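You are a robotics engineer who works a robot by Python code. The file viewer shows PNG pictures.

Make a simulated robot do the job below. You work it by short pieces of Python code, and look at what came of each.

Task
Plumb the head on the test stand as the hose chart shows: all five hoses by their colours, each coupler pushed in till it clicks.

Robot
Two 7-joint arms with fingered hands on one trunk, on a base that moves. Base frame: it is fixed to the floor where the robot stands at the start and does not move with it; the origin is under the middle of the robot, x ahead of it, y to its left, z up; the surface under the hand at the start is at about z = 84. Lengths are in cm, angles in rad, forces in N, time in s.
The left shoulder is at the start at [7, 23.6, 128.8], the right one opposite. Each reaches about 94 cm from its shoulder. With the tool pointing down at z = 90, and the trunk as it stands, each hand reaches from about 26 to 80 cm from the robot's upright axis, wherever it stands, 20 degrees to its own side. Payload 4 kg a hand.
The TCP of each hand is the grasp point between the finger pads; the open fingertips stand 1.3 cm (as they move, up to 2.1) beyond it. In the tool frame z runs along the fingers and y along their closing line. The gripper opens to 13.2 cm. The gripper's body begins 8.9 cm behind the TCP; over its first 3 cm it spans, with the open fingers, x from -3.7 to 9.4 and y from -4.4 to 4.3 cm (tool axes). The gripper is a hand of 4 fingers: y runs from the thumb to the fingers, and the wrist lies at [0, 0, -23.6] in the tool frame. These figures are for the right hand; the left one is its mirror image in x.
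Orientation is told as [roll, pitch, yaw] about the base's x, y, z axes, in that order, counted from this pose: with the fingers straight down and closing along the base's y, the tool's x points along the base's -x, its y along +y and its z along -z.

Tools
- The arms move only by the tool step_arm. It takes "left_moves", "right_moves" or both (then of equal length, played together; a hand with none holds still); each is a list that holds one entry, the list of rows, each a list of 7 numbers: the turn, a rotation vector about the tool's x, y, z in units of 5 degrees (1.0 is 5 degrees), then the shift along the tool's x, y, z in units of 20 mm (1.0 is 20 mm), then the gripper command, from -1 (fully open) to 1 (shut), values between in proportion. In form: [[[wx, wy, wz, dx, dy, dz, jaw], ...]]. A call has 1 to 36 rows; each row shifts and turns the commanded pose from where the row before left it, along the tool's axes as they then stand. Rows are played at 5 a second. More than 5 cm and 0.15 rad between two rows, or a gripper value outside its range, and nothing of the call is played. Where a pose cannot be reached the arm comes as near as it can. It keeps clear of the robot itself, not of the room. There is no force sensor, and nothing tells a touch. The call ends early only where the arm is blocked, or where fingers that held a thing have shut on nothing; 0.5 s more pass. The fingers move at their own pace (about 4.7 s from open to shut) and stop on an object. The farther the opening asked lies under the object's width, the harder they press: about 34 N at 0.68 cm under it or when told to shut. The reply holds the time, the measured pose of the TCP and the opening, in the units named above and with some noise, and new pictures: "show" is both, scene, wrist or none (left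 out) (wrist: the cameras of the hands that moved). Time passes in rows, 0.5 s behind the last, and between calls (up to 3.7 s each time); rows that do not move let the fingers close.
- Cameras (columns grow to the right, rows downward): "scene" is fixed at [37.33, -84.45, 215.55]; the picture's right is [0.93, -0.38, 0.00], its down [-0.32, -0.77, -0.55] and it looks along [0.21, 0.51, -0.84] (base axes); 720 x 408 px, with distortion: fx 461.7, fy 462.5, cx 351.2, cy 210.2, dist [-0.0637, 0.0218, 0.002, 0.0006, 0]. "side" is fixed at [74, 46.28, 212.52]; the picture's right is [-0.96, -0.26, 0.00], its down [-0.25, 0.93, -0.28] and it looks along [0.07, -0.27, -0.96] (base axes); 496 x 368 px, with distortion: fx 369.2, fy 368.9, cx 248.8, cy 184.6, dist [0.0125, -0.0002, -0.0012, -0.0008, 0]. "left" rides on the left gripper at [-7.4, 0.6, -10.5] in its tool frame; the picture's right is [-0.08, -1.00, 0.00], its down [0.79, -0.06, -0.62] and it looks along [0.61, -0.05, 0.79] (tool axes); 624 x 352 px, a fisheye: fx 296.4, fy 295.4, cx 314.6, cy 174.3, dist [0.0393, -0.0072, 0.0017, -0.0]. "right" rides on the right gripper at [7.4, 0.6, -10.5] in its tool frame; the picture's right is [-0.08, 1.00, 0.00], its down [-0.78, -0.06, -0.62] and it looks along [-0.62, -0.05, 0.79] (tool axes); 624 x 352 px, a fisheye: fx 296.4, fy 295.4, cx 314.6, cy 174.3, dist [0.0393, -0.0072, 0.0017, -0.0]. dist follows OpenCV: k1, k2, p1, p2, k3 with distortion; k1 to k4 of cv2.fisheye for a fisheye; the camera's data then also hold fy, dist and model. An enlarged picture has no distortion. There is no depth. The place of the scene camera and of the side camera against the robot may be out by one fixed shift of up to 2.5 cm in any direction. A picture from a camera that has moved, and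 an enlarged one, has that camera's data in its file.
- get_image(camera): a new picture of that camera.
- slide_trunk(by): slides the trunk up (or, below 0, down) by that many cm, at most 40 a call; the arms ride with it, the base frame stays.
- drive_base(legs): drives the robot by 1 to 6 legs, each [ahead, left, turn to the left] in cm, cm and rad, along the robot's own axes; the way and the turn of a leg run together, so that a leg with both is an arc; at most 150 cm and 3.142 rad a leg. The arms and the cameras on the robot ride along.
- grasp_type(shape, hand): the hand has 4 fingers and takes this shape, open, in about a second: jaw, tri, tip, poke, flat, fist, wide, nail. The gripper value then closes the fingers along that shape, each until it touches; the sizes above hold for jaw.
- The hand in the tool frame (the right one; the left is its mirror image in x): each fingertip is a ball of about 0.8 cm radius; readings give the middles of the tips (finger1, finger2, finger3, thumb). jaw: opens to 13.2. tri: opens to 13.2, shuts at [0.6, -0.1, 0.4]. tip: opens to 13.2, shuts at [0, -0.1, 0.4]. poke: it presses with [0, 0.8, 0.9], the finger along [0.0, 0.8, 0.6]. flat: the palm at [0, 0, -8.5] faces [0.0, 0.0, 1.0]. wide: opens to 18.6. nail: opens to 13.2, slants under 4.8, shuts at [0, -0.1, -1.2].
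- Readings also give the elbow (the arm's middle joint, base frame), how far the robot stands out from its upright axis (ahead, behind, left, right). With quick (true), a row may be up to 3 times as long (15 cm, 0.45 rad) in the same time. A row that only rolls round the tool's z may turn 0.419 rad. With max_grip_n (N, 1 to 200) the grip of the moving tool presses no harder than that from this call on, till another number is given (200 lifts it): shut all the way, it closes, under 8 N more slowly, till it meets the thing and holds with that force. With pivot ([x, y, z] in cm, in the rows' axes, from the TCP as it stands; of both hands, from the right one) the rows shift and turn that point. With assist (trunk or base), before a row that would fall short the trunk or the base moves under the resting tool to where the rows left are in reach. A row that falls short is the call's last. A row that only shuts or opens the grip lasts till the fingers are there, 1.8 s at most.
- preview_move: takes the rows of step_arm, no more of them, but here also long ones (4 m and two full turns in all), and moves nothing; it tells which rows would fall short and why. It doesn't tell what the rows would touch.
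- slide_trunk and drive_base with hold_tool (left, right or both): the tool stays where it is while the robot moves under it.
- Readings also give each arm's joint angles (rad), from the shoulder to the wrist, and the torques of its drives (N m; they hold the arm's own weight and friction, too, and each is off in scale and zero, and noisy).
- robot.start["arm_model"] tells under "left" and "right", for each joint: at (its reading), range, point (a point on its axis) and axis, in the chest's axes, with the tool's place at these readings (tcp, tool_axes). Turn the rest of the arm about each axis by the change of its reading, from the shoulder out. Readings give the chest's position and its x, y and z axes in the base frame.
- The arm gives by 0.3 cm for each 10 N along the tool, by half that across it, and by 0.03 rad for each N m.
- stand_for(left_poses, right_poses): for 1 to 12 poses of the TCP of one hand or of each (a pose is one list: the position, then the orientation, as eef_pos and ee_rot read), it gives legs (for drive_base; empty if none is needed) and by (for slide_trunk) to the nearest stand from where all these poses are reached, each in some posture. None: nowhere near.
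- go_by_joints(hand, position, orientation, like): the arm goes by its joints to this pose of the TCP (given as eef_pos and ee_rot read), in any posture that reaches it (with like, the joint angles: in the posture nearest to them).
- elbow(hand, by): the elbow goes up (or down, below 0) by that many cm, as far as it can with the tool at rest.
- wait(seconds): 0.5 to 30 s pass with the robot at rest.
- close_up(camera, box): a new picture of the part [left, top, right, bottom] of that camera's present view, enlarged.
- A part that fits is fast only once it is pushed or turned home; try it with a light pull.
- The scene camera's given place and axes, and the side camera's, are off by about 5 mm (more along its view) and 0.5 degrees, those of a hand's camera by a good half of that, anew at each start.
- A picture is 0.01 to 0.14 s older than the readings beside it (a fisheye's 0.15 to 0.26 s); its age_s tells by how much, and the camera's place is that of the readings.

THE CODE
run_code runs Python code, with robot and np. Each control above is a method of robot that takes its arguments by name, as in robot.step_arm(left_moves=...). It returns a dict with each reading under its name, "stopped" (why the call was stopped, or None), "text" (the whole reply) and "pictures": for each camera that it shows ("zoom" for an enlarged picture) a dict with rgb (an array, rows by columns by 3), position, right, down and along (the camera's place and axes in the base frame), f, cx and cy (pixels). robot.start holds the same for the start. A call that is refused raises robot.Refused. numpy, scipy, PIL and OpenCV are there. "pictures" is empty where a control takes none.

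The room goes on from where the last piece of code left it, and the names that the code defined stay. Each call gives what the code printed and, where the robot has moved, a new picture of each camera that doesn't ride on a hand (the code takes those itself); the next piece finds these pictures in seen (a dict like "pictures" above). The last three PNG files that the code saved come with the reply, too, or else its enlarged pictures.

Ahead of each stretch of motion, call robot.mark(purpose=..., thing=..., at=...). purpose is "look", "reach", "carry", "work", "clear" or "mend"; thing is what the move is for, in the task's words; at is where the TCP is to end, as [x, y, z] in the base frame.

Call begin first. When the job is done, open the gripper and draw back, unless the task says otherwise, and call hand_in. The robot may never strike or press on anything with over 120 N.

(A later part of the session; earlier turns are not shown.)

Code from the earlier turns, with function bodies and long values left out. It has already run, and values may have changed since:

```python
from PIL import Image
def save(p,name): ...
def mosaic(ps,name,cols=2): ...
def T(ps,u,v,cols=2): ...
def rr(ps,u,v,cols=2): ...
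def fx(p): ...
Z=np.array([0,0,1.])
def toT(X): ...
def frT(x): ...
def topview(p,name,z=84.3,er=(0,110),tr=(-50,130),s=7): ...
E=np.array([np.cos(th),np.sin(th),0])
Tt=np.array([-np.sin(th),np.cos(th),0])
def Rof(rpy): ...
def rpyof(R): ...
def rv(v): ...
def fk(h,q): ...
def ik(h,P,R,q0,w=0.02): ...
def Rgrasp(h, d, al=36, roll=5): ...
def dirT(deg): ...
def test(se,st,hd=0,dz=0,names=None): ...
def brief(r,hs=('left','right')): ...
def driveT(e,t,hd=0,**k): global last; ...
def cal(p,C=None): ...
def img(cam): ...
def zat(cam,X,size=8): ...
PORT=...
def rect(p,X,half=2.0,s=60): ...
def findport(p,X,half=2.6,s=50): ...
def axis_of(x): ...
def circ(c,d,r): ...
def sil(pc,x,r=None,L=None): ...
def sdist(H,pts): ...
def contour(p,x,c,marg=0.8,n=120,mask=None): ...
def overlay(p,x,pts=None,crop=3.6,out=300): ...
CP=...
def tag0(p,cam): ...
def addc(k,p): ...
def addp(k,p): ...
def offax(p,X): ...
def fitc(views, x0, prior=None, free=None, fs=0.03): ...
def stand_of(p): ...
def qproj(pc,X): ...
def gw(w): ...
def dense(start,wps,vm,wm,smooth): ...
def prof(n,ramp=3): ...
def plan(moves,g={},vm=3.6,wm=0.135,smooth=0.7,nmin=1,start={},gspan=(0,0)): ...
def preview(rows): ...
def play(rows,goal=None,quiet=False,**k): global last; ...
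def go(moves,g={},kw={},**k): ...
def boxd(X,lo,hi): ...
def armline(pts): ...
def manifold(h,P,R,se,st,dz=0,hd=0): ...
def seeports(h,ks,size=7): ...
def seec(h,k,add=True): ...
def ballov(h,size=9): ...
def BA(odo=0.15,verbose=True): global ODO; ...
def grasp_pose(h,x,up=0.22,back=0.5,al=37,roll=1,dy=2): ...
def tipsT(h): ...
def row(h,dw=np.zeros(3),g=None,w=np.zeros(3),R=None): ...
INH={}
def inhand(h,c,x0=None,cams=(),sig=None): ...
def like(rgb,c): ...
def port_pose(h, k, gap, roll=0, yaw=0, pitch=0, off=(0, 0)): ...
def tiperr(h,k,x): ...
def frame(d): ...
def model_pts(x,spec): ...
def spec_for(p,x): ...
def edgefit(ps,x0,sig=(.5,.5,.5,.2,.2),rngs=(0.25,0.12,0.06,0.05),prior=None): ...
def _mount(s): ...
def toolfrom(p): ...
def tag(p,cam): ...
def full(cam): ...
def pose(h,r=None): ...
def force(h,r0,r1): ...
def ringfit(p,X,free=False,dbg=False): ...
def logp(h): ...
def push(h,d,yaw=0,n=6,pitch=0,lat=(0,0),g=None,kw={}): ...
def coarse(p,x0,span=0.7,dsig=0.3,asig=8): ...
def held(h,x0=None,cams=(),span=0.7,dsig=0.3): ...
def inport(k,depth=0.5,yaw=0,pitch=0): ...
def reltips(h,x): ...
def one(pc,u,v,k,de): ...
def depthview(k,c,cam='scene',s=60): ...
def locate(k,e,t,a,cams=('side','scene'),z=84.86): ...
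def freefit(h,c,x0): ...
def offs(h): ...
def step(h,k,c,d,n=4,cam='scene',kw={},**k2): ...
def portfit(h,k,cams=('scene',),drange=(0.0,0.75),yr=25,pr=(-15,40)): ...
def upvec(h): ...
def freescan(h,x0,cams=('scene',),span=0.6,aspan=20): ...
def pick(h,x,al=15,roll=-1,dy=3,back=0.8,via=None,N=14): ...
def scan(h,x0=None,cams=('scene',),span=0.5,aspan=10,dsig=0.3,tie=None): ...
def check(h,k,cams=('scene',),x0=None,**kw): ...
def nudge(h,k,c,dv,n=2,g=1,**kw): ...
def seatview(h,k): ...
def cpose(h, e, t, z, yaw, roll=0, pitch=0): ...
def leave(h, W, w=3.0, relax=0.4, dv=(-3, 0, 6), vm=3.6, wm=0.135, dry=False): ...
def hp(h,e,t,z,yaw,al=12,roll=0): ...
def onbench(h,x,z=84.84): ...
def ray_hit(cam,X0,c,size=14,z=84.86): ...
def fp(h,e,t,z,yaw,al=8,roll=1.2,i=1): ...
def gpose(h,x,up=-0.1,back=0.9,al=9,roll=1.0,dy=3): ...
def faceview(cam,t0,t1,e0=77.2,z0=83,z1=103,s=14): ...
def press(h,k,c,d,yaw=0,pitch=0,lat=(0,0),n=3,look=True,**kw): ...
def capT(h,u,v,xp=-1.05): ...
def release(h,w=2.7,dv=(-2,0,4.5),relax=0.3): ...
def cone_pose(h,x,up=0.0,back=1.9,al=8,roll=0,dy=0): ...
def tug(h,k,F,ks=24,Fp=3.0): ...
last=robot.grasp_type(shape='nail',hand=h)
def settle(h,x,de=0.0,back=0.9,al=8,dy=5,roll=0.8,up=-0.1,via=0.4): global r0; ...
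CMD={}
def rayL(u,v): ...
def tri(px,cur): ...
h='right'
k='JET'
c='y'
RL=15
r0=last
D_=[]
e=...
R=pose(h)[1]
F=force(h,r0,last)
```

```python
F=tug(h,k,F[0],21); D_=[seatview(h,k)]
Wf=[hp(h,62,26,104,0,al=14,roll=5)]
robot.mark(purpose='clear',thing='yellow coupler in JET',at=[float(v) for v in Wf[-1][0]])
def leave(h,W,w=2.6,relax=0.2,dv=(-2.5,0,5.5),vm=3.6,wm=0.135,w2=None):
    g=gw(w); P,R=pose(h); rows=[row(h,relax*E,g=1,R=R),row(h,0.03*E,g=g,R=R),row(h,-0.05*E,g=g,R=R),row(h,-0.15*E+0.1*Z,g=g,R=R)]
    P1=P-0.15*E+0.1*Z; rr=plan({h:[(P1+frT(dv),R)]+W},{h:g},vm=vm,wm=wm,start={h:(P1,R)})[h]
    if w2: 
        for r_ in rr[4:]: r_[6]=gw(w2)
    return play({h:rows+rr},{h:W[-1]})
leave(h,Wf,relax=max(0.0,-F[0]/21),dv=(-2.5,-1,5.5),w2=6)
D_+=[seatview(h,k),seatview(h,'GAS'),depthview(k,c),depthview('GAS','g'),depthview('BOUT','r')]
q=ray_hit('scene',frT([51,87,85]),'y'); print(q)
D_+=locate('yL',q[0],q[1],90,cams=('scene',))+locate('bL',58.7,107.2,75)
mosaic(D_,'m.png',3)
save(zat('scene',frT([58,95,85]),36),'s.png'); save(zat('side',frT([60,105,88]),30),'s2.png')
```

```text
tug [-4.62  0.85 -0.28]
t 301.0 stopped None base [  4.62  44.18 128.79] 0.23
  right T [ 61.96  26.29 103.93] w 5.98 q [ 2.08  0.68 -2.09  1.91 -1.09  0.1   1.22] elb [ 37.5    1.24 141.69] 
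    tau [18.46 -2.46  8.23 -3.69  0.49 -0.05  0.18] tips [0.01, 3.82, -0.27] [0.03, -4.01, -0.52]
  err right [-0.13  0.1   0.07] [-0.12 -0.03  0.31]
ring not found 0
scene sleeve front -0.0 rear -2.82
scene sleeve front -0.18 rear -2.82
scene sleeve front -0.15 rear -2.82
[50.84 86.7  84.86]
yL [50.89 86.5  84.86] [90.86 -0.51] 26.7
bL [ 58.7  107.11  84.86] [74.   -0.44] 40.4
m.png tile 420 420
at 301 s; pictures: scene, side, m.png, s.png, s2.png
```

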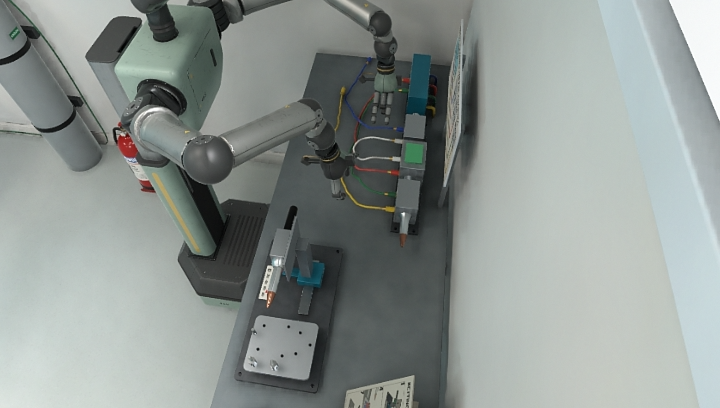

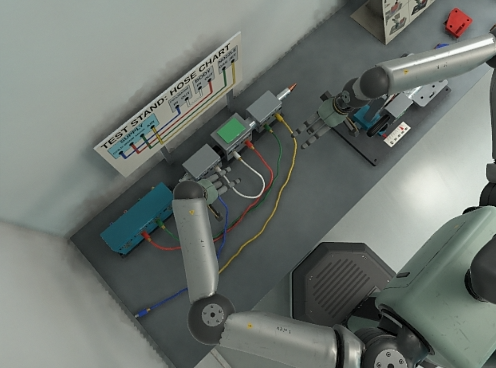

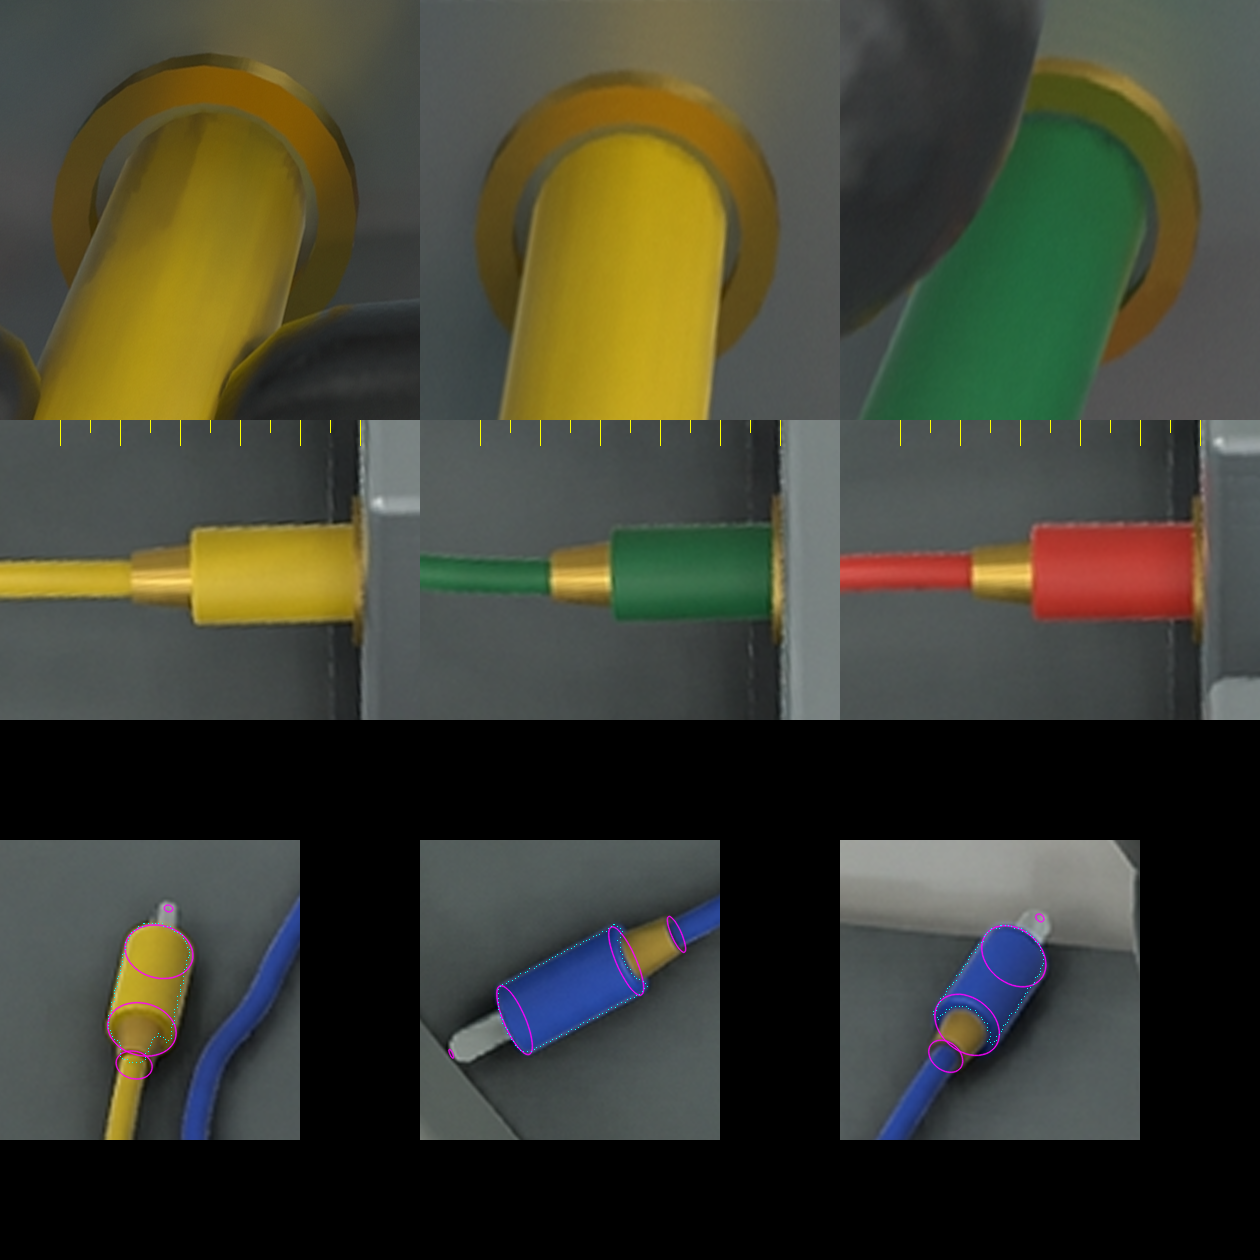

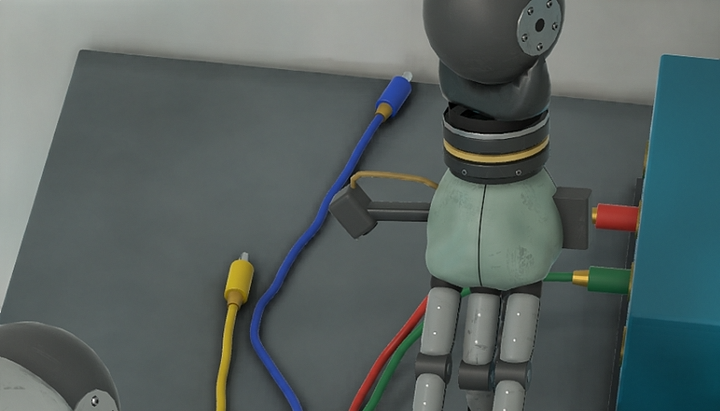

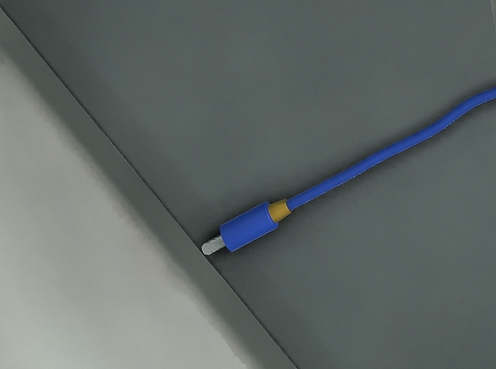

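```python
h='left'
# the wall's foot from the side and scene pictures
def px_on(cam_p,u,v,z=84.06):
    pc=cal(cam_p); d=pc['along']+pc['right']*(u-pc['cx'])/pc['f']+pc['down']*(v-pc['cy'])/pc['f']; return toT(pc['position']+d*(z-pc['position'][2])/d[2]).round(1)
p1=zat('side',frT([60,105,88]),30); p2=zat('scene',frT([58,95,85]),36)
print(px_on(p1,205,255),px_on(p1,298,368),px_on(p1,0,6),px_on(p2,80,50),px_on(p2,380,79))
x=CP['bL'].copy(); x[4]=0
Pg,Rg=gpose(h,x,al=18,dy=5,back=1.0,roll=2.8)
INH[h]=(Rg.T@(x[:3]-0.2*Z-Pg),Rg.T@axis_of(x))
for RL in (6,10,14):
    W=[hp(h,63,85,97,35,al=14,roll=8),hp(h,58.3,102,91,64,al=18,roll=3),(Pg+2.6*Z-0.3*Tt,Rg),(Pg,Rg),(Pg+4*Z,Rg),port_pose(h,'COLD',1.0,RL,yaw=1),port_pose(h,'COLD',-2.3,RL,yaw=3)]
    rows=plan({h:W},vm=4.5,wm=0.148); print(RL); r_=preview(rows)
Image.fromarray(p1['rgb']).save('s2.png')
```

```text
[ 59.3 110.   84.1] [ 51.1 110.   84.1] [ 78.3 110.1  84.1] [ 35.2 109.8  84.1] [ 57.4 109.9  84.1]
6
23 rows: every row is in reach
left fingertips at the last pose, as now bent (base frame): [[106.5, 36.8, 90.8], [113.3, 41.7, 90.6], [109.9, 34.2, 92.3], [115.9, 45.1, 90.3]]
10
23 rows: every row is in reach
left fingertips at the last pose, as now bent (base frame): [[106.5, 36.9, 91.5], [113.3, 41.7, 90.7], [110.0, 34.3, 93.0], [115.9, 45.1, 90.2]]
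14
23 rows: every row is in reach
left fingertips at the last pose, as now bent (base frame): [[106.5, 36.9, 92.2], [113.3, 41.7, 90.9], [110.1, 34.5, 93.7], [115.9, 45.1, 90.0]]
at 301 s; pictures: scene, side, s2.png
```

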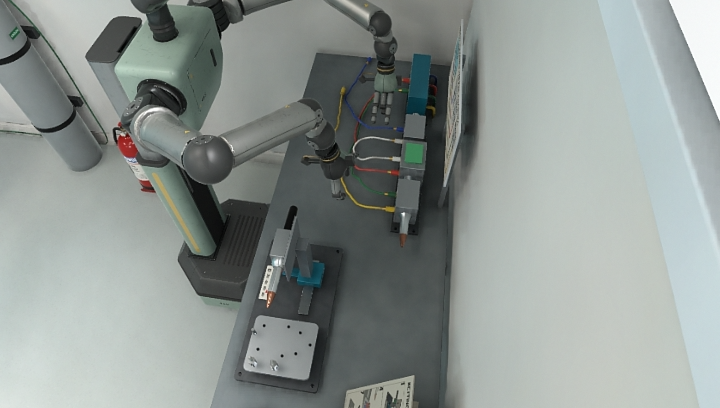

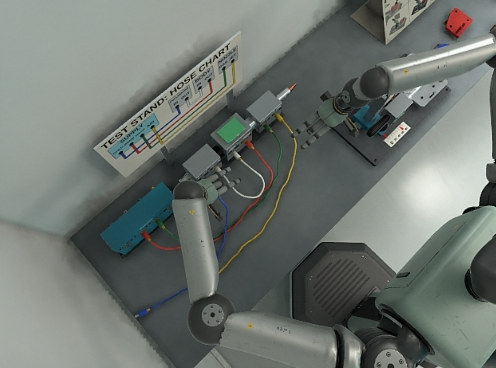

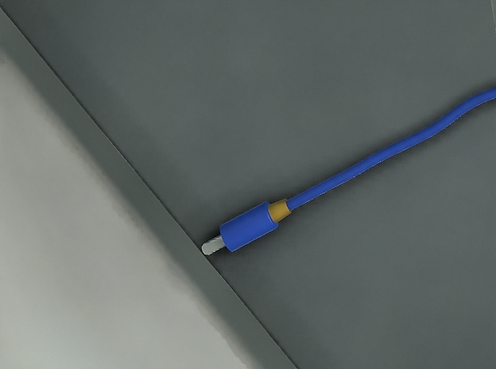

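```python
KP=np.array([[1.15,-7.4,-4.9],[1.15,-5.6,-1.8],[3.7,-3.5,-10.5],[5.8,-2,-11.9],[5.8,2,-11.9],[3.3,10.2,-1.2],[4,-3,-20],[5,-4,-24],[0,-6,-24]])
W=[hp(h,63,85,97,35,al=14,roll=8),hp(h,58.0,101.5,91,65,al=18,roll=3),(Pg+2.5*Z-0.4*Tt,Rg)]
for p_,r_ in W+[(Pg,Rg)]: print(toT(p_+KP@r_.T)[:,1].round(1))
rows=plan({h:W},{h:gw(2.5)}); r_=preview(rows)
if 'every row' in r_['text'] and toT(Pg+KP@Rg.T)[:,1].max()<109.6:
    robot.mark(purpose='reach',thing='blue hose, left coupler',at=[float(v) for v in Pg])
    play(rows,{h:W[-1]}); print(last['stands out'])
    x,ims=scan(h,x,cams=(),span=0.6); print(tipsT(h)); x=onbench(h,x)
    mosaic(ims,'m.png',3); save(img(h),'l.png')
```

```text
[91.5 90.2 89.7 89.7 86.4 78.6 89.2 90.5 89.2]
[104.4 104.4 103.5 104.3 102.6  99.8 101.1 101.3  97.8]
[108.4 108.6 107.7 108.7 107.3 105.  105.2 105.4 101.7]
[108.8 109.  108.1 109.1 107.7 105.4 105.6 105.8 102.1]
16 rows: every row is in reach
left fingertips at the last pose, as now bent (base frame): [[109.2, 50.9, 86.8], [106.0, 58.7, 87.0], [112.6, 53.6, 88.2], [103.3, 62.0, 87.0]]
t 305.1 stopped None base [  4.62  44.18 128.86] 0.23
  left T [ 58.96 106.02  85.83] w 2.64 q [ 1.54  1.17 -1.96  1.3  -1.04 -0.2   1.35] elb [ 27.88  98.74 127.19] 
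    tau [15.74 -0.42  7.6  -1.49  0.28 -0.26  0.39] tips [0.0, 2.06, -1.14] [0.03, -2.23, -1.29]
  err left [ 0.11  0.06 -0.22] [-0.32  0.13 -0.18]
[65.7, 28.8, 64.3, 51.0]
scan [ 58.86 107.09  84.9 ] [74.42  1.45] score 3.11 in tool [ 0.6  -0.36  1.22] [ 0.96 -0.1   0.27]
[[ 67.37 100.09  86.87]
 [ 60.56 105.05  87.09]
 [ 68.89 104.22  88.26]
 [ 56.55 106.58  87.03]]
on bench [ 58.88 107.16  84.84] 74.41808443823845
m.png tile 420 420
at 305 s; pictures: scene, side, m.png, l.png
```

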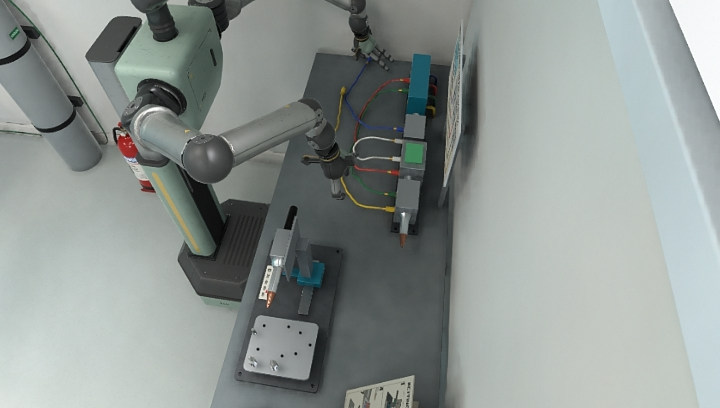

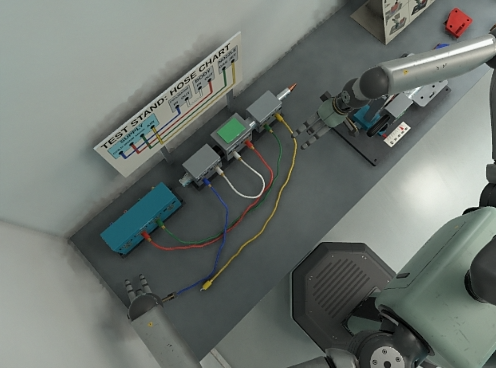

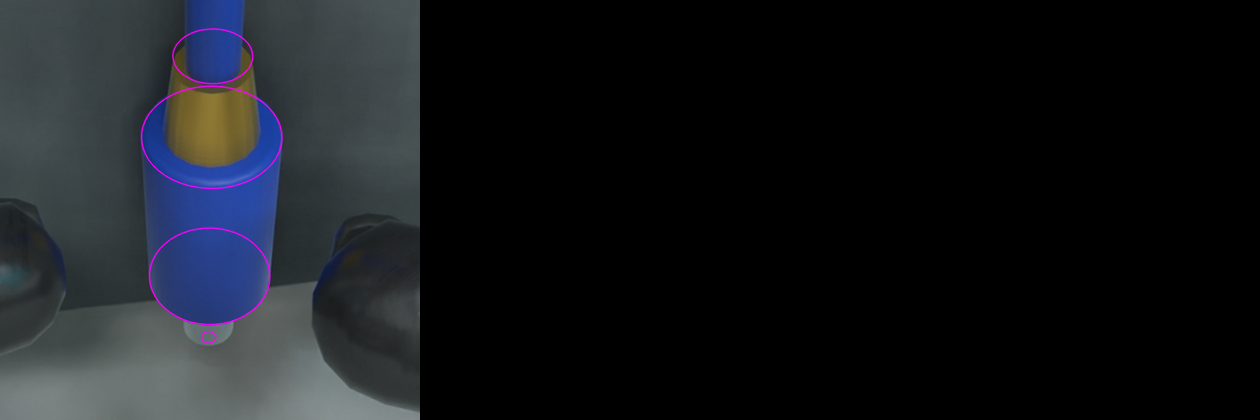

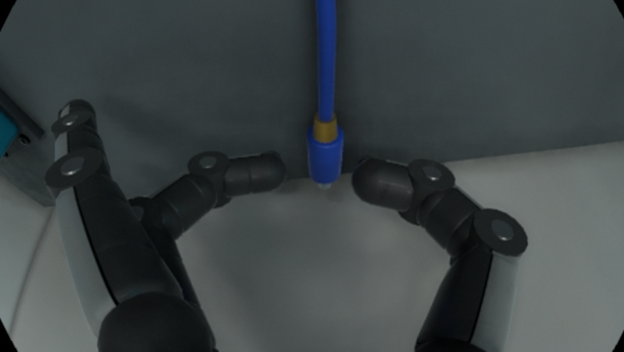

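```python
x[:3]=(x[:3]+CP['bL'][:3])/2; x[2]=84.84
x,ims=settle(h,x,de=0.0,back=0.95,al=18,dy=5,roll=3.0,up=-0.12,via=1.0); print(last['stands out'])
mosaic(ims,'m.png',2)
```

```text
t 306.4 stopped None base [  4.62  44.18 128.73] 0.23
  left T [ 58.99 106.34  83.85] w 2.65 q [ 1.49  1.15 -1.96  1.26 -1.   -0.2   1.36] elb [ 28.3   98.23 126.02] 
    tau [13.38 -0.43  6.61 -0.47  0.56  0.14  0.49] tips [0.0, 2.06, -1.14] [0.03, -2.23, -1.29]
  err left [ 0.13 -0.2   0.22] [ 0.16 -0.03  0.41]
[ 1.26  0.03 -6.02]
[[ 67.6  100.45  84.78]
 [ 60.7  105.28  84.99]
 [ 69.05 104.59  86.21]
 [ 56.67 106.75  84.92]]
scan [ 58.83 107.01  84.73] [74.15  1.03] score 2.98 in tool [ 0.88 -0.3  -0.71] [ 0.95 -0.07  0.29]
pinch along -0.99 above 0.24
tips rel (along,left,up) finger [-1.14 -2.27  0.28] thumb [-0.84  2.01  0.21]
[65.8, 28.8, 64.4, 51.0]
m.png tile 420 420
at 306 s; pictures: scene, side, m.png
```

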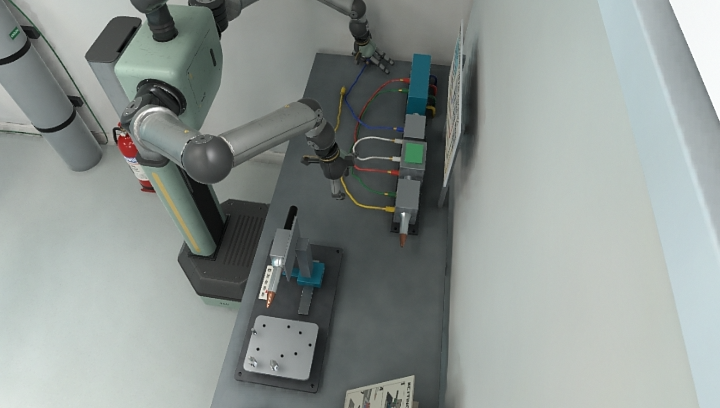

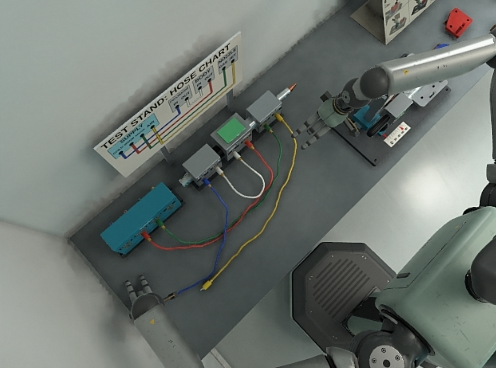

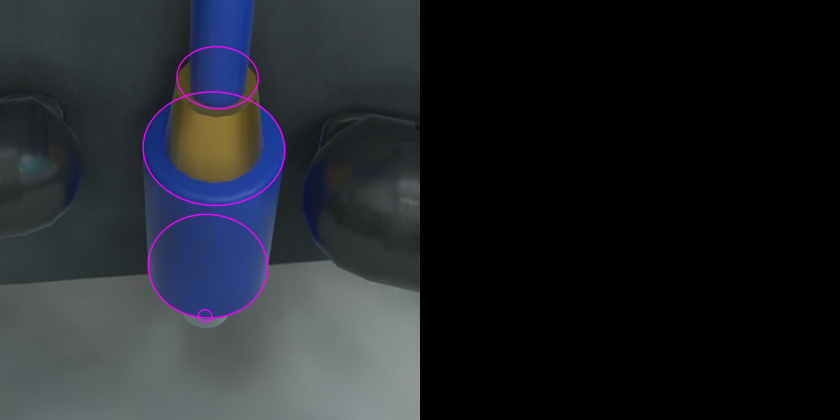

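```python
play({h:[row(h,g=1)]},max_grip_n=16); print(force(h,r0,last)); print(tipsT(h))
x,ims=scan(h,x,cams=('scene',),span=0.5); offs(h); reltips(h,x)
mosaic(ims,'m.png',2)
```

```text
t 307.9 stopped None base [  4.62  44.18 128.72] 0.17
  left T [ 59.08 106.24  83.74] w 1.1 q [ 1.48  1.15 -1.96  1.27 -0.99 -0.2   1.36] elb [ 28.21  98.52 126.17] 
    tau [13.36  1.49  6.19 -1.01  0.03 -0.27  0.32] tips [-0.04, 1.12, -1.2] [-0.04, -1.62, -1.42]
[-0.66  1.52 -4.11]
[[ 67.61 100.36  84.55]
 [ 59.96 105.38  84.93]
 [ 68.51 104.81  85.51]
 [ 57.36 106.26  84.97]]
scan [ 58.99 106.82  84.74] [71.69  0.87] score 2.72 in tool [ 0.9  -0.29 -0.79] [ 0.95 -0.03  0.3 ]
pinch along -1.06 above 0.22
tips rel (along,left,up) finger [-1.07 -1.37  0.2 ] thumb [-1.05  1.38  0.24]
m.png tile 420 420
at 308 s; pictures: scene, side, m.png
```

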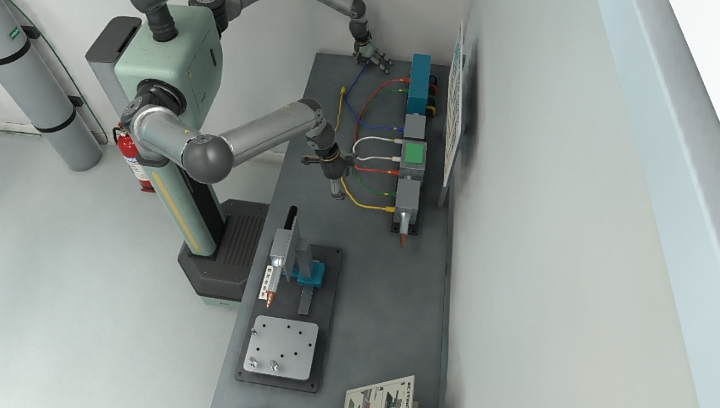

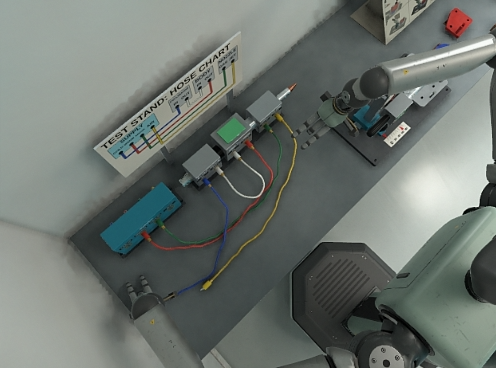

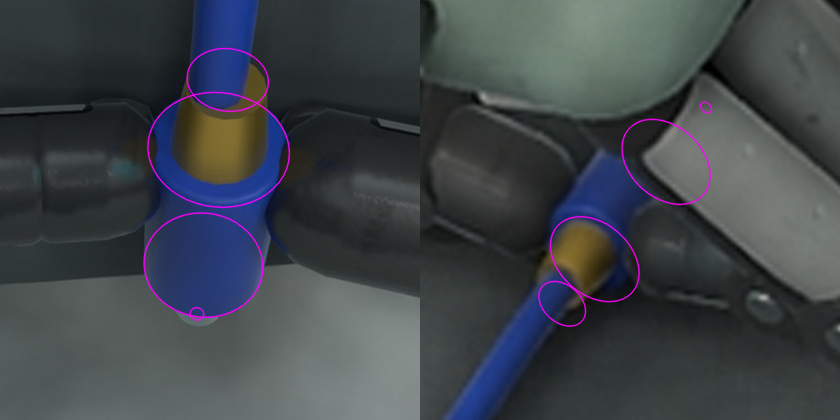

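```python
k='COLD'; c='b'; RL=12; CAMD='scene'
P,R=CMD[h]
W=[(P+2.4*Z-0.9*Tt,R),cpose(h,62,101.5,91.5,52,5),cpose(h,66.7,97.6,94,22,10),cpose(h,71,96.4,93.5,3,RL),port_pose(h,k,1.5,RL,yaw=0.5,off=(0,1.3)),port_pose(h,k,1.0,RL,yaw=1,off=(0,0.05))]
KP2=KP.copy(); KP2[0,1]=-7.1
for p_,r_ in W: print(toT(p_+KP2@r_.T)[:,1].max().round(1),toT(p_+np.array([[-2.3,8,0.35],[2.3,8,0.35]])@r_.T).round(1).tolist())
rows=plan({h:W},{h:1},vm=2.3,wm=0.11,start={h:CMD[h]}); r_=preview(rows)
if 'every row' in r_['text']:
    robot.mark(purpose='carry',thing='blue hose coupler to COLD',at=[float(v) for v in W[-1][0]])
    play(rows,{h:W[-1]},max_grip_n=20); print(last[h+'_fingertips']); print(tipsT(h)); print(last['stands out'])
    x,OFF,e,ims=check(h,k,cams=('scene',),span=0.6,aspan=20)
    mosaic(ims,'m.png',3); save(img(h),'l.png')
```

```text
108.3 [[65.6, 100.8, 85.4], [67.1, 105.0, 86.8]]
105.3 [[66.7, 94.0, 90.2], [69.5, 97.5, 91.6]]
104.2 [[67.1, 88.7, 93.4], [71.1, 90.4, 94.8]]
106.4 [[68.5, 87.8, 93.2], [72.8, 88.2, 94.6]]
106.7 [[69.9, 87.8, 91.6], [74.3, 87.9, 92.9]]
106.7 [[70.4, 87.9, 90.3], [74.8, 87.9, 91.7]]
16 rows: every row is in reach
left fingertips at the last pose, as now bent (base frame): [[104.2, 37.7, 92.0], [110.9, 43.9, 91.0], [108.4, 35.8, 92.8], [112.4, 46.2, 90.7]]
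t 311.5 stopped None base [  4.62  44.18 128.78] 0.23
  left T [72.76 95.62 89.75] w 0.85 q [ 1.57  0.86 -2.05  0.81 -0.86  0.52  0.14] elb [ 36.34  92.23 127.4 ] 
    tau [21.02  0.14  5.97 -2.79  0.82  0.08  0.43] tips [0.01, 1.2, -0.94] [-0.01, -1.59, -1.34]
  err left [ 0.18 -0.08  0.18] [ 0.02 -0.12  0.37]
[[-2.35, 7.8, 0.41], [0.01, 1.2, -0.94], [2.33, 7.78, 0.37], [-0.01, -1.59, -1.34]]
[[70.58 87.95 90.39]
 [72.71 94.74 90.98]
 [75.04 88.09 91.82]
 [72.68 97.55 90.77]]
[71.3, 28.8, 61.3, 51.0]
scan [73.76 96.08 90.65] [0.9  2.14] score 3.0 in tool [ 0.94 -0.23 -0.6 ] [ 0.97 -0.05  0.26]
ring off [-0.02 -0.07] TIP-PORT [-0.73 -0.08  0.25] idle front -1.27
pinch along -1.05 above 0.28
m.png tile 420 420
at 312 s; pictures: scene, side, m.png, l.png
```

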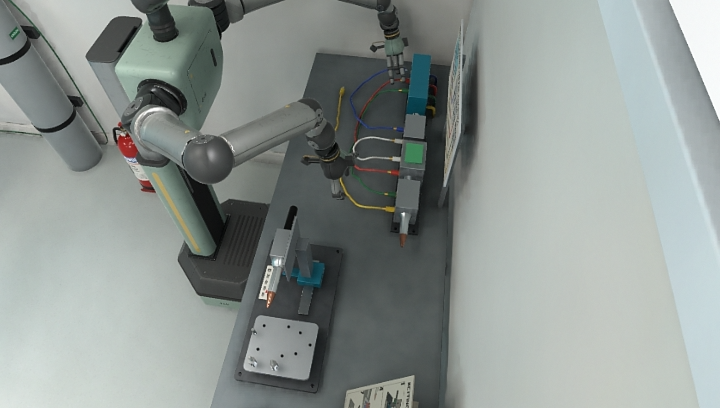

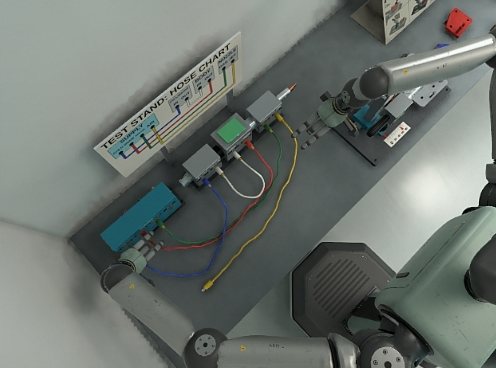

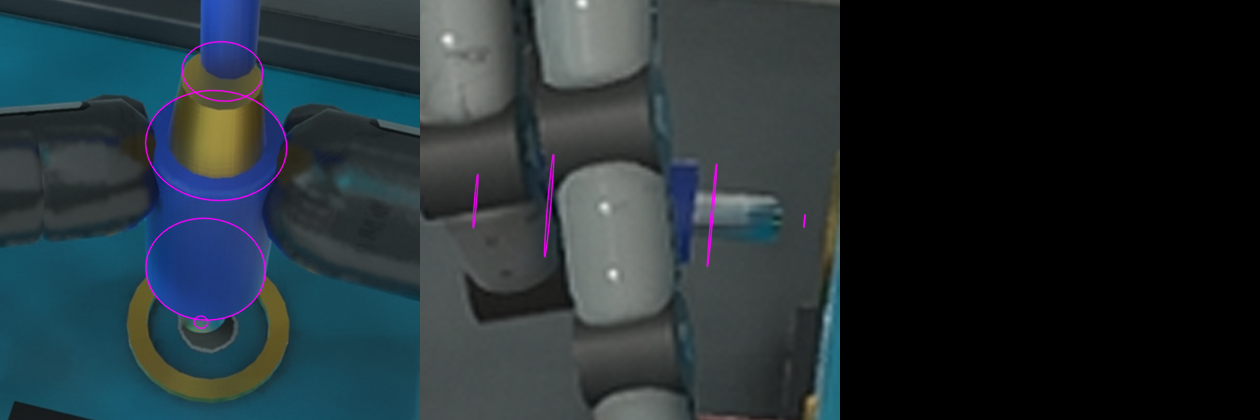

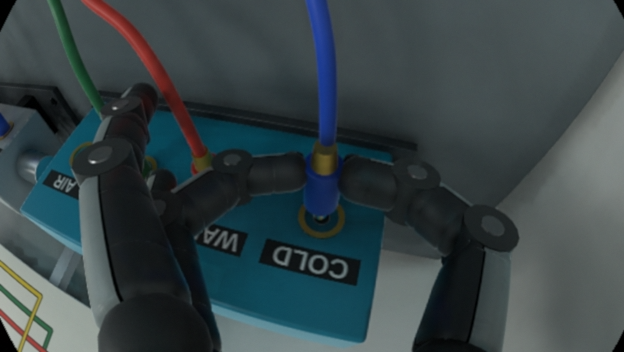

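```python
robot.mark(purpose='work',thing='push blue coupler into COLD',at=[float(v) for v in port_pose(h,k,-1.2,RL,yaw=1)[0]])
r0=last; D_=[]
x,e,F=press(h,k,c,0.88,yaw=1.2,lat=(0.12,-0.36),n=3)
r0=last
mosaic(D_,'m.png',2)
```

```text
t 313.1 F [0.68 0.2  0.1 ] w 0.86 [0.01, 1.2, -0.94] [-0.01, -1.59, -1.34]
scan [74.61 96.24 90.07] [-0.89  2.37] score 3.2 in tool [ 0.91 -0.22 -0.64] [ 0.97 -0.05  0.26]
ring off [ 0.06 -0.05] TIP-PORT [ 0.12 -0.08 -0.34] idle front -0.59
pinch along -1.01 above 0.25
scene sleeve front 0.4 rear -1.92
m.png tile 420 420
at 313 s; pictures: scene, side, m.png
```

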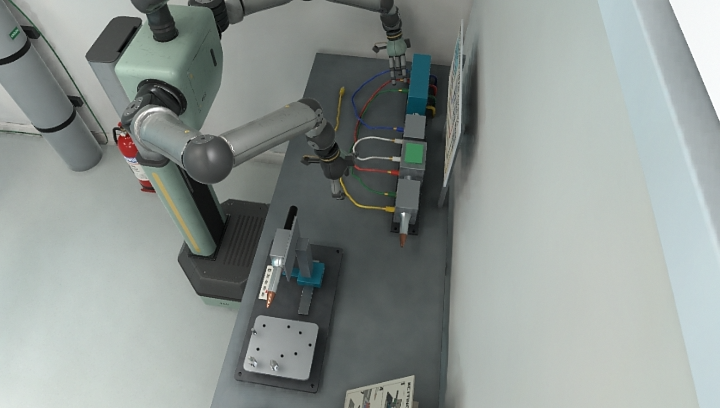

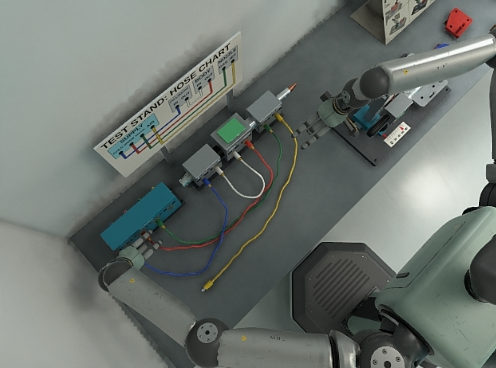

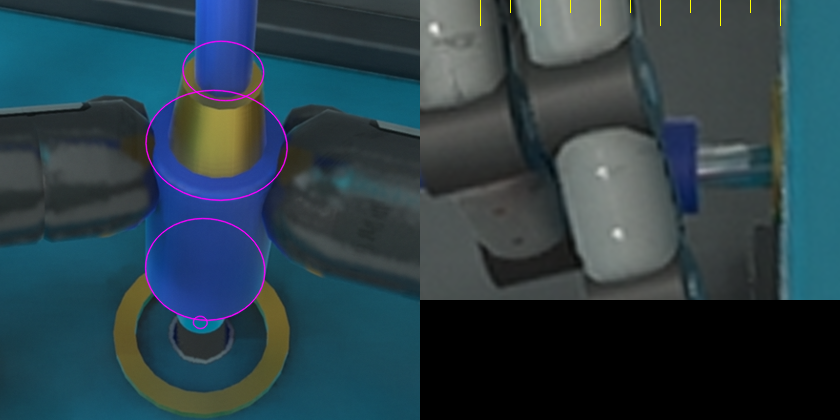

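```python
D_=[]
x,e,F=press(h,k,c,0.3,yaw=0.3,lat=(0.08,0.2),n=2)
mosaic(D_,'m.png',2)
```

```text
t 314.0 F [2.49 0.43 0.43] w 0.91 [-0.01, 1.23, -1.14] [-0.01, -1.59, -1.34]
scan [74.52 96.2  90.34] [-2.23 -0.42] score 3.15 in tool [ 0.87 -0.2  -0.6 ] [ 0.95 -0.03  0.31]
ring off [-0.06  0.05] TIP-PORT [ 0.03 -0.07 -0.3 ] idle front -0.65
pinch along -1.03 above 0.34
scene sleeve front 0.4 rear -1.92
m.png tile 420 420
at 314 s; pictures: scene, side, m.png
```

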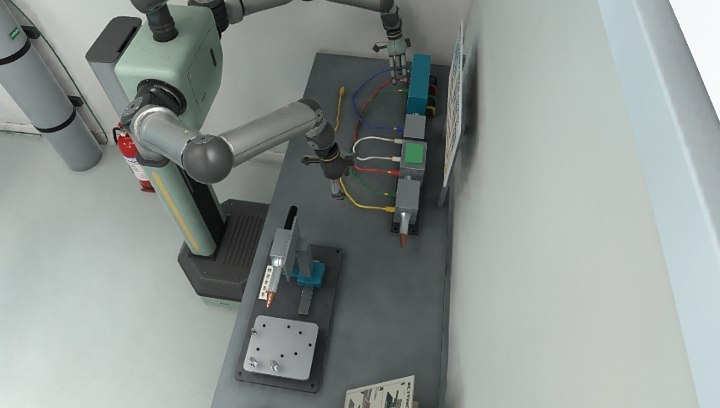

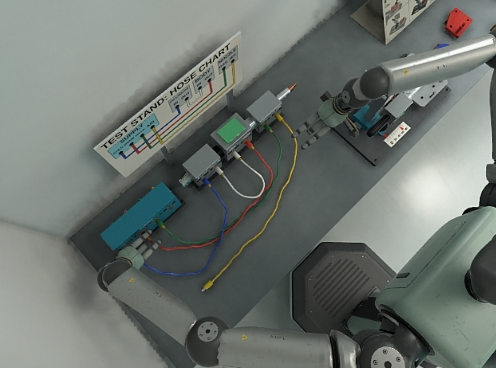

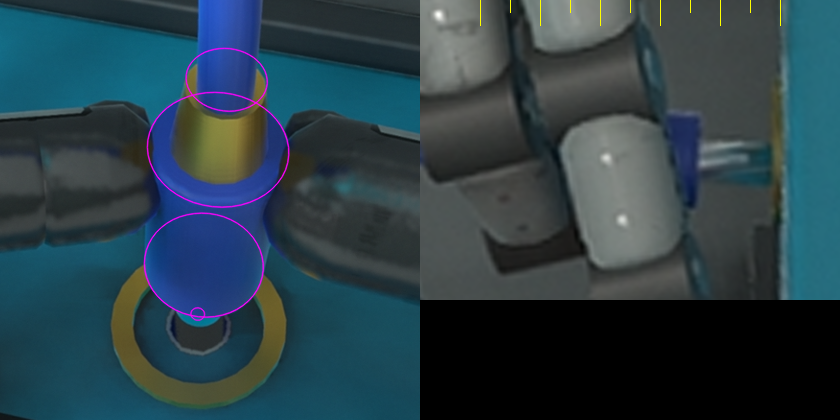

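```python
D_=[]; R=pose(h)[1]
play({h:[row(h,-0.3*E,g=1,R=R),row(h,-0.1*E+0.25*Z+0.06*Tt,g=1,R=R)]},quiet=True); print(force(h,r0,last))
x,OFF,e,ims=check(h,k,cams=())
mosaic(ims+[depthview(k,c)],'m.png',2)
```

```text
[-0.98 -0.56 -0.06]
scan [74.15 96.37 90.68] [-1.36  1.1 ] score 3.13 in tool [ 0.87 -0.21 -0.7 ] [ 0.96 -0.04  0.28]
ring off [ 0.14 -0.03] TIP-PORT [-0.34 -0.06  0.2 ] idle front -0.98
pinch along -0.98 above 0.22
scene sleeve front 0.4 rear -2.03
m.png tile 420 420
at 315 s; pictures: scene, side, m.png
```

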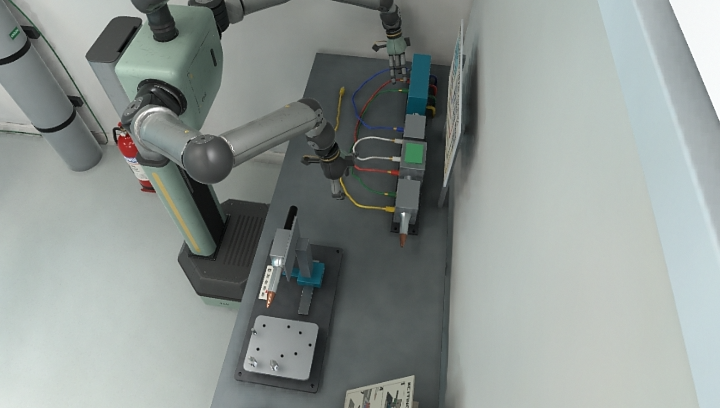

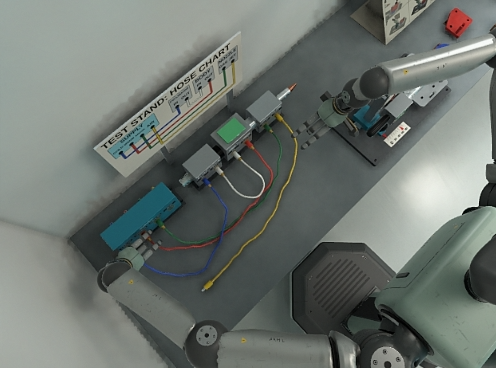

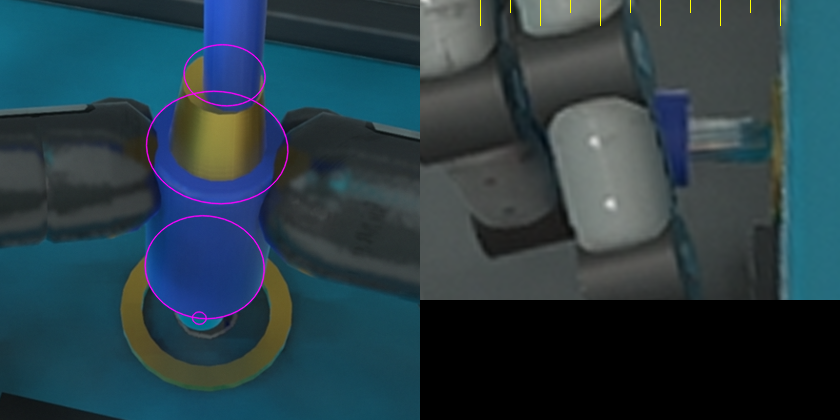

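```python
D_=[]; R=pose(h)[1]
play({h:[row(h,0.03*E-0.22*Z+0.06*Tt,g=1,R=R),row(h,0.08*E,g=1,R=R),row(h,0.17*E,g=1,R=R)]},quiet=True); print(force(h,r0,last))
x,OFF,e,ims=check(h,k,cams=())
mosaic(ims+[depthview(k,c)],'m.png',2)
```

```text
[-0.95  0.1   0.1 ]
scan [74.82 96.38 90.52] [-0.79  1.66] score 3.25 in tool [ 0.94 -0.23 -0.6 ] [ 0.96 -0.05  0.27]
ring off [0.06 0.27] TIP-PORT [ 0.33  0.06 -0.24] idle front -0.43
pinch along -1.07 above 0.31
scene sleeve front 0.4 rear -1.92
m.png tile 420 420
at 316 s; pictures: scene, side, m.png
```

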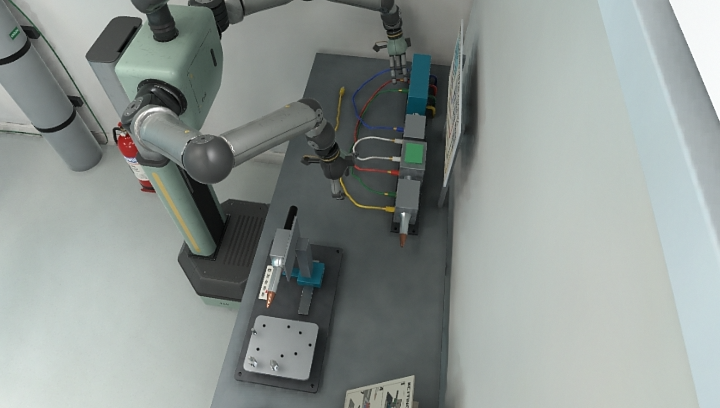

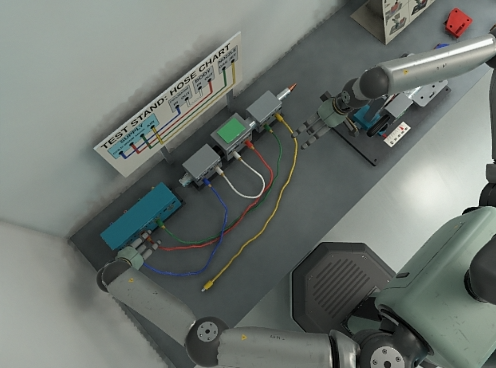

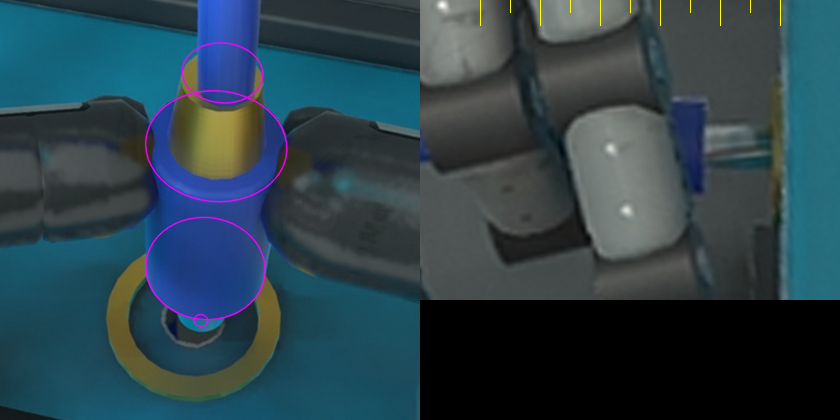

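```python
D_=[]; r0=last
x,e,F=press(h,k,c,0.5,yaw=0.7,lat=(-0.08,0.02),n=3)
mosaic(D_,'m.png',2)
```

```text
t 316.8 F [3.06 0.46 0.96] w 0.87 [-0.01, 1.19, -1.03] [-0.01, -1.59, -1.34]
scan [75.04 96.3  90.37] [-2.42  2.95] score 3.14 in tool [ 0.93 -0.22 -0.63] [ 0.97 -0.03  0.25]
ring off [-0.03 -0.01] TIP-PORT [ 0.54 -0.01 -0.05] idle front -0.32
pinch along -1.05 above 0.31
scene sleeve front 0.4 rear -1.92
m.png tile 420 420
at 317 s; pictures: scene, side, m.png
```

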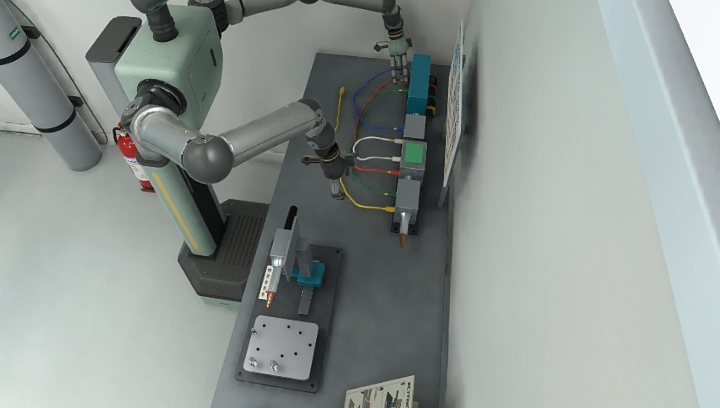

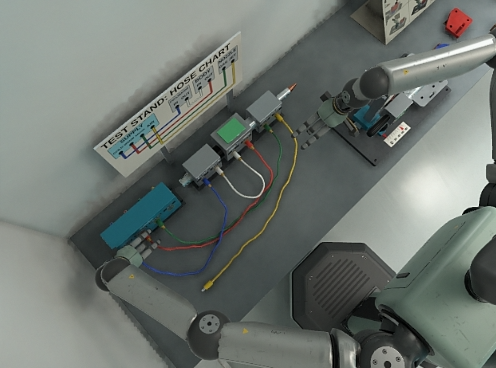

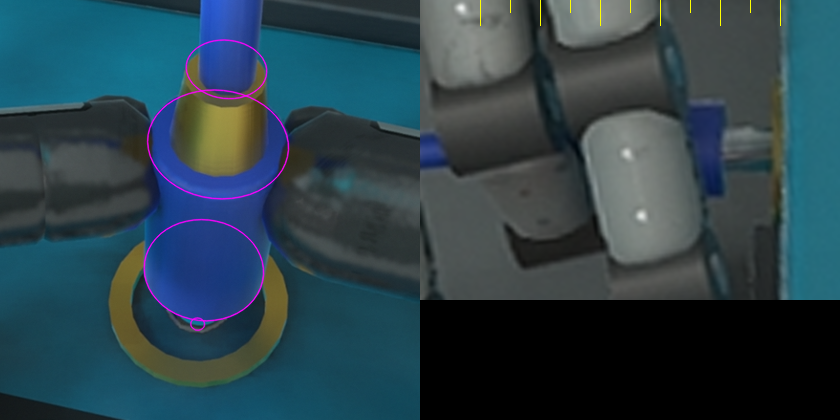

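```python
D_=[]
x,e,F=press(h,k,c,1.7,yaw=4.5,lat=(-0.12,0.0),n=5,max_grip_n=27)
D_.append(seatview(h,k))
mosaic(D_,'m.png',3)
```

```text
t 318.3 F [17.06  2.07  3.37] w 0.73 [-0.02, 1.1, -1.13] [-0.04, -1.42, -1.26]
scan [75.48 96.42 90.39] [-3.85  4.73] score 2.87 in tool [ 0.12 -0.12 -0.9 ] [ 0.98 -0.07  0.21]
ring off [0.06 0.06] TIP-PORT [ 0.97 -0.05 -0.02] idle front 0.38
pinch along -0.21 above 0.26
scene sleeve front 0.4 rear -1.92
m.png tile 420 420
at 318 s; pictures: scene, side, m.png
```

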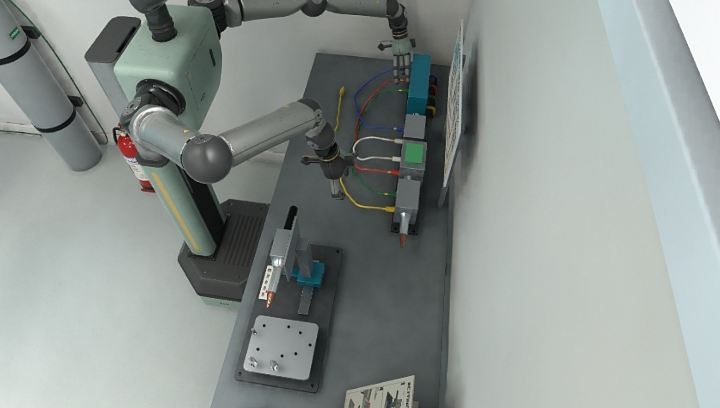

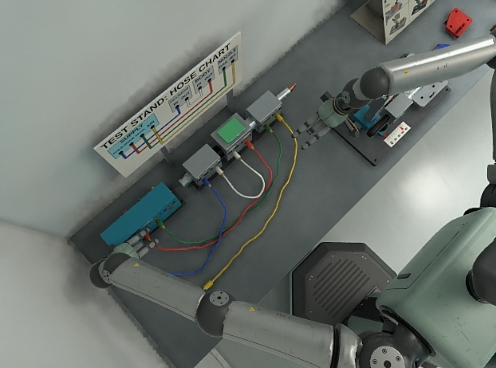

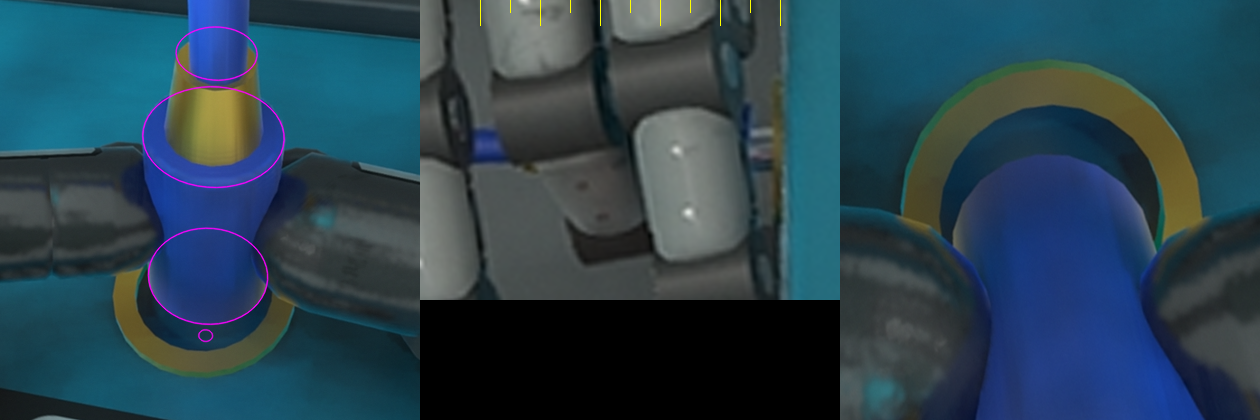

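```python
P,R=pose(h)
robot.mark(purpose='mend',thing='blue coupler half in COLD',at=[float(v) for v in P-1.6*E-0.2*Z])
g=gw(2.2); dn=R[:,2]-E*(R[:,2]@E); dn/=np.linalg.norm(dn); wz=Z*np.radians(1.3)
play({h:[row(h,-0.5*E-0.06*Tt,g=g,R=R),row(h,-0.25*E,g=g,R=R),row(h,-0.75*E+0.15*dn,g=g,w=wz,R=R),row(h,-0.7*E+0.15*dn,g=g,w=wz,R=R)]})
print(force(h,r0,last))
x0=np.r_[PORT[k]-1.85*E,0,0]
x,OFF,e,ims=check(h,k,cams=(),x0=x0); reltips(h,x)
mosaic(ims+[depthview(k,c)],'m.png',2)
```

```text
t 319.5 stopped None base [  4.62  44.18 128.72] 0.17
  left T [73.85 95.78 89.19] w 2.32 q [ 1.53  0.77 -2.09  0.64 -0.86  0.64  0.04] elb [ 38.68  90.04 126.43] 
    tau [21.24 -0.42  4.16 -3.51  0.69  0.21  0.37] tips [-0.03, 2.07, -1.09] [0.0, -2.23, -1.36]
[-0.31 -0.14 -0.14]
scan [75.07 96.39 90.53] [0.7 4.1] score 3.03 in tool [ 1.45 -0.32 -0.92] [ 0.97 -0.11  0.21]
ring off [0.15 0.02] TIP-PORT [0.57 0.04 0.13] idle front -1.36
pinch along -1.51 above -0.02
tips rel (along,left,up) finger [-1.74 -2.19  0.34] thumb [-1.28  2.04 -0.34]
scene sleeve front 0.4 rear -2.15
m.png tile 420 420
at 319 s; pictures: scene, side, m.png
```

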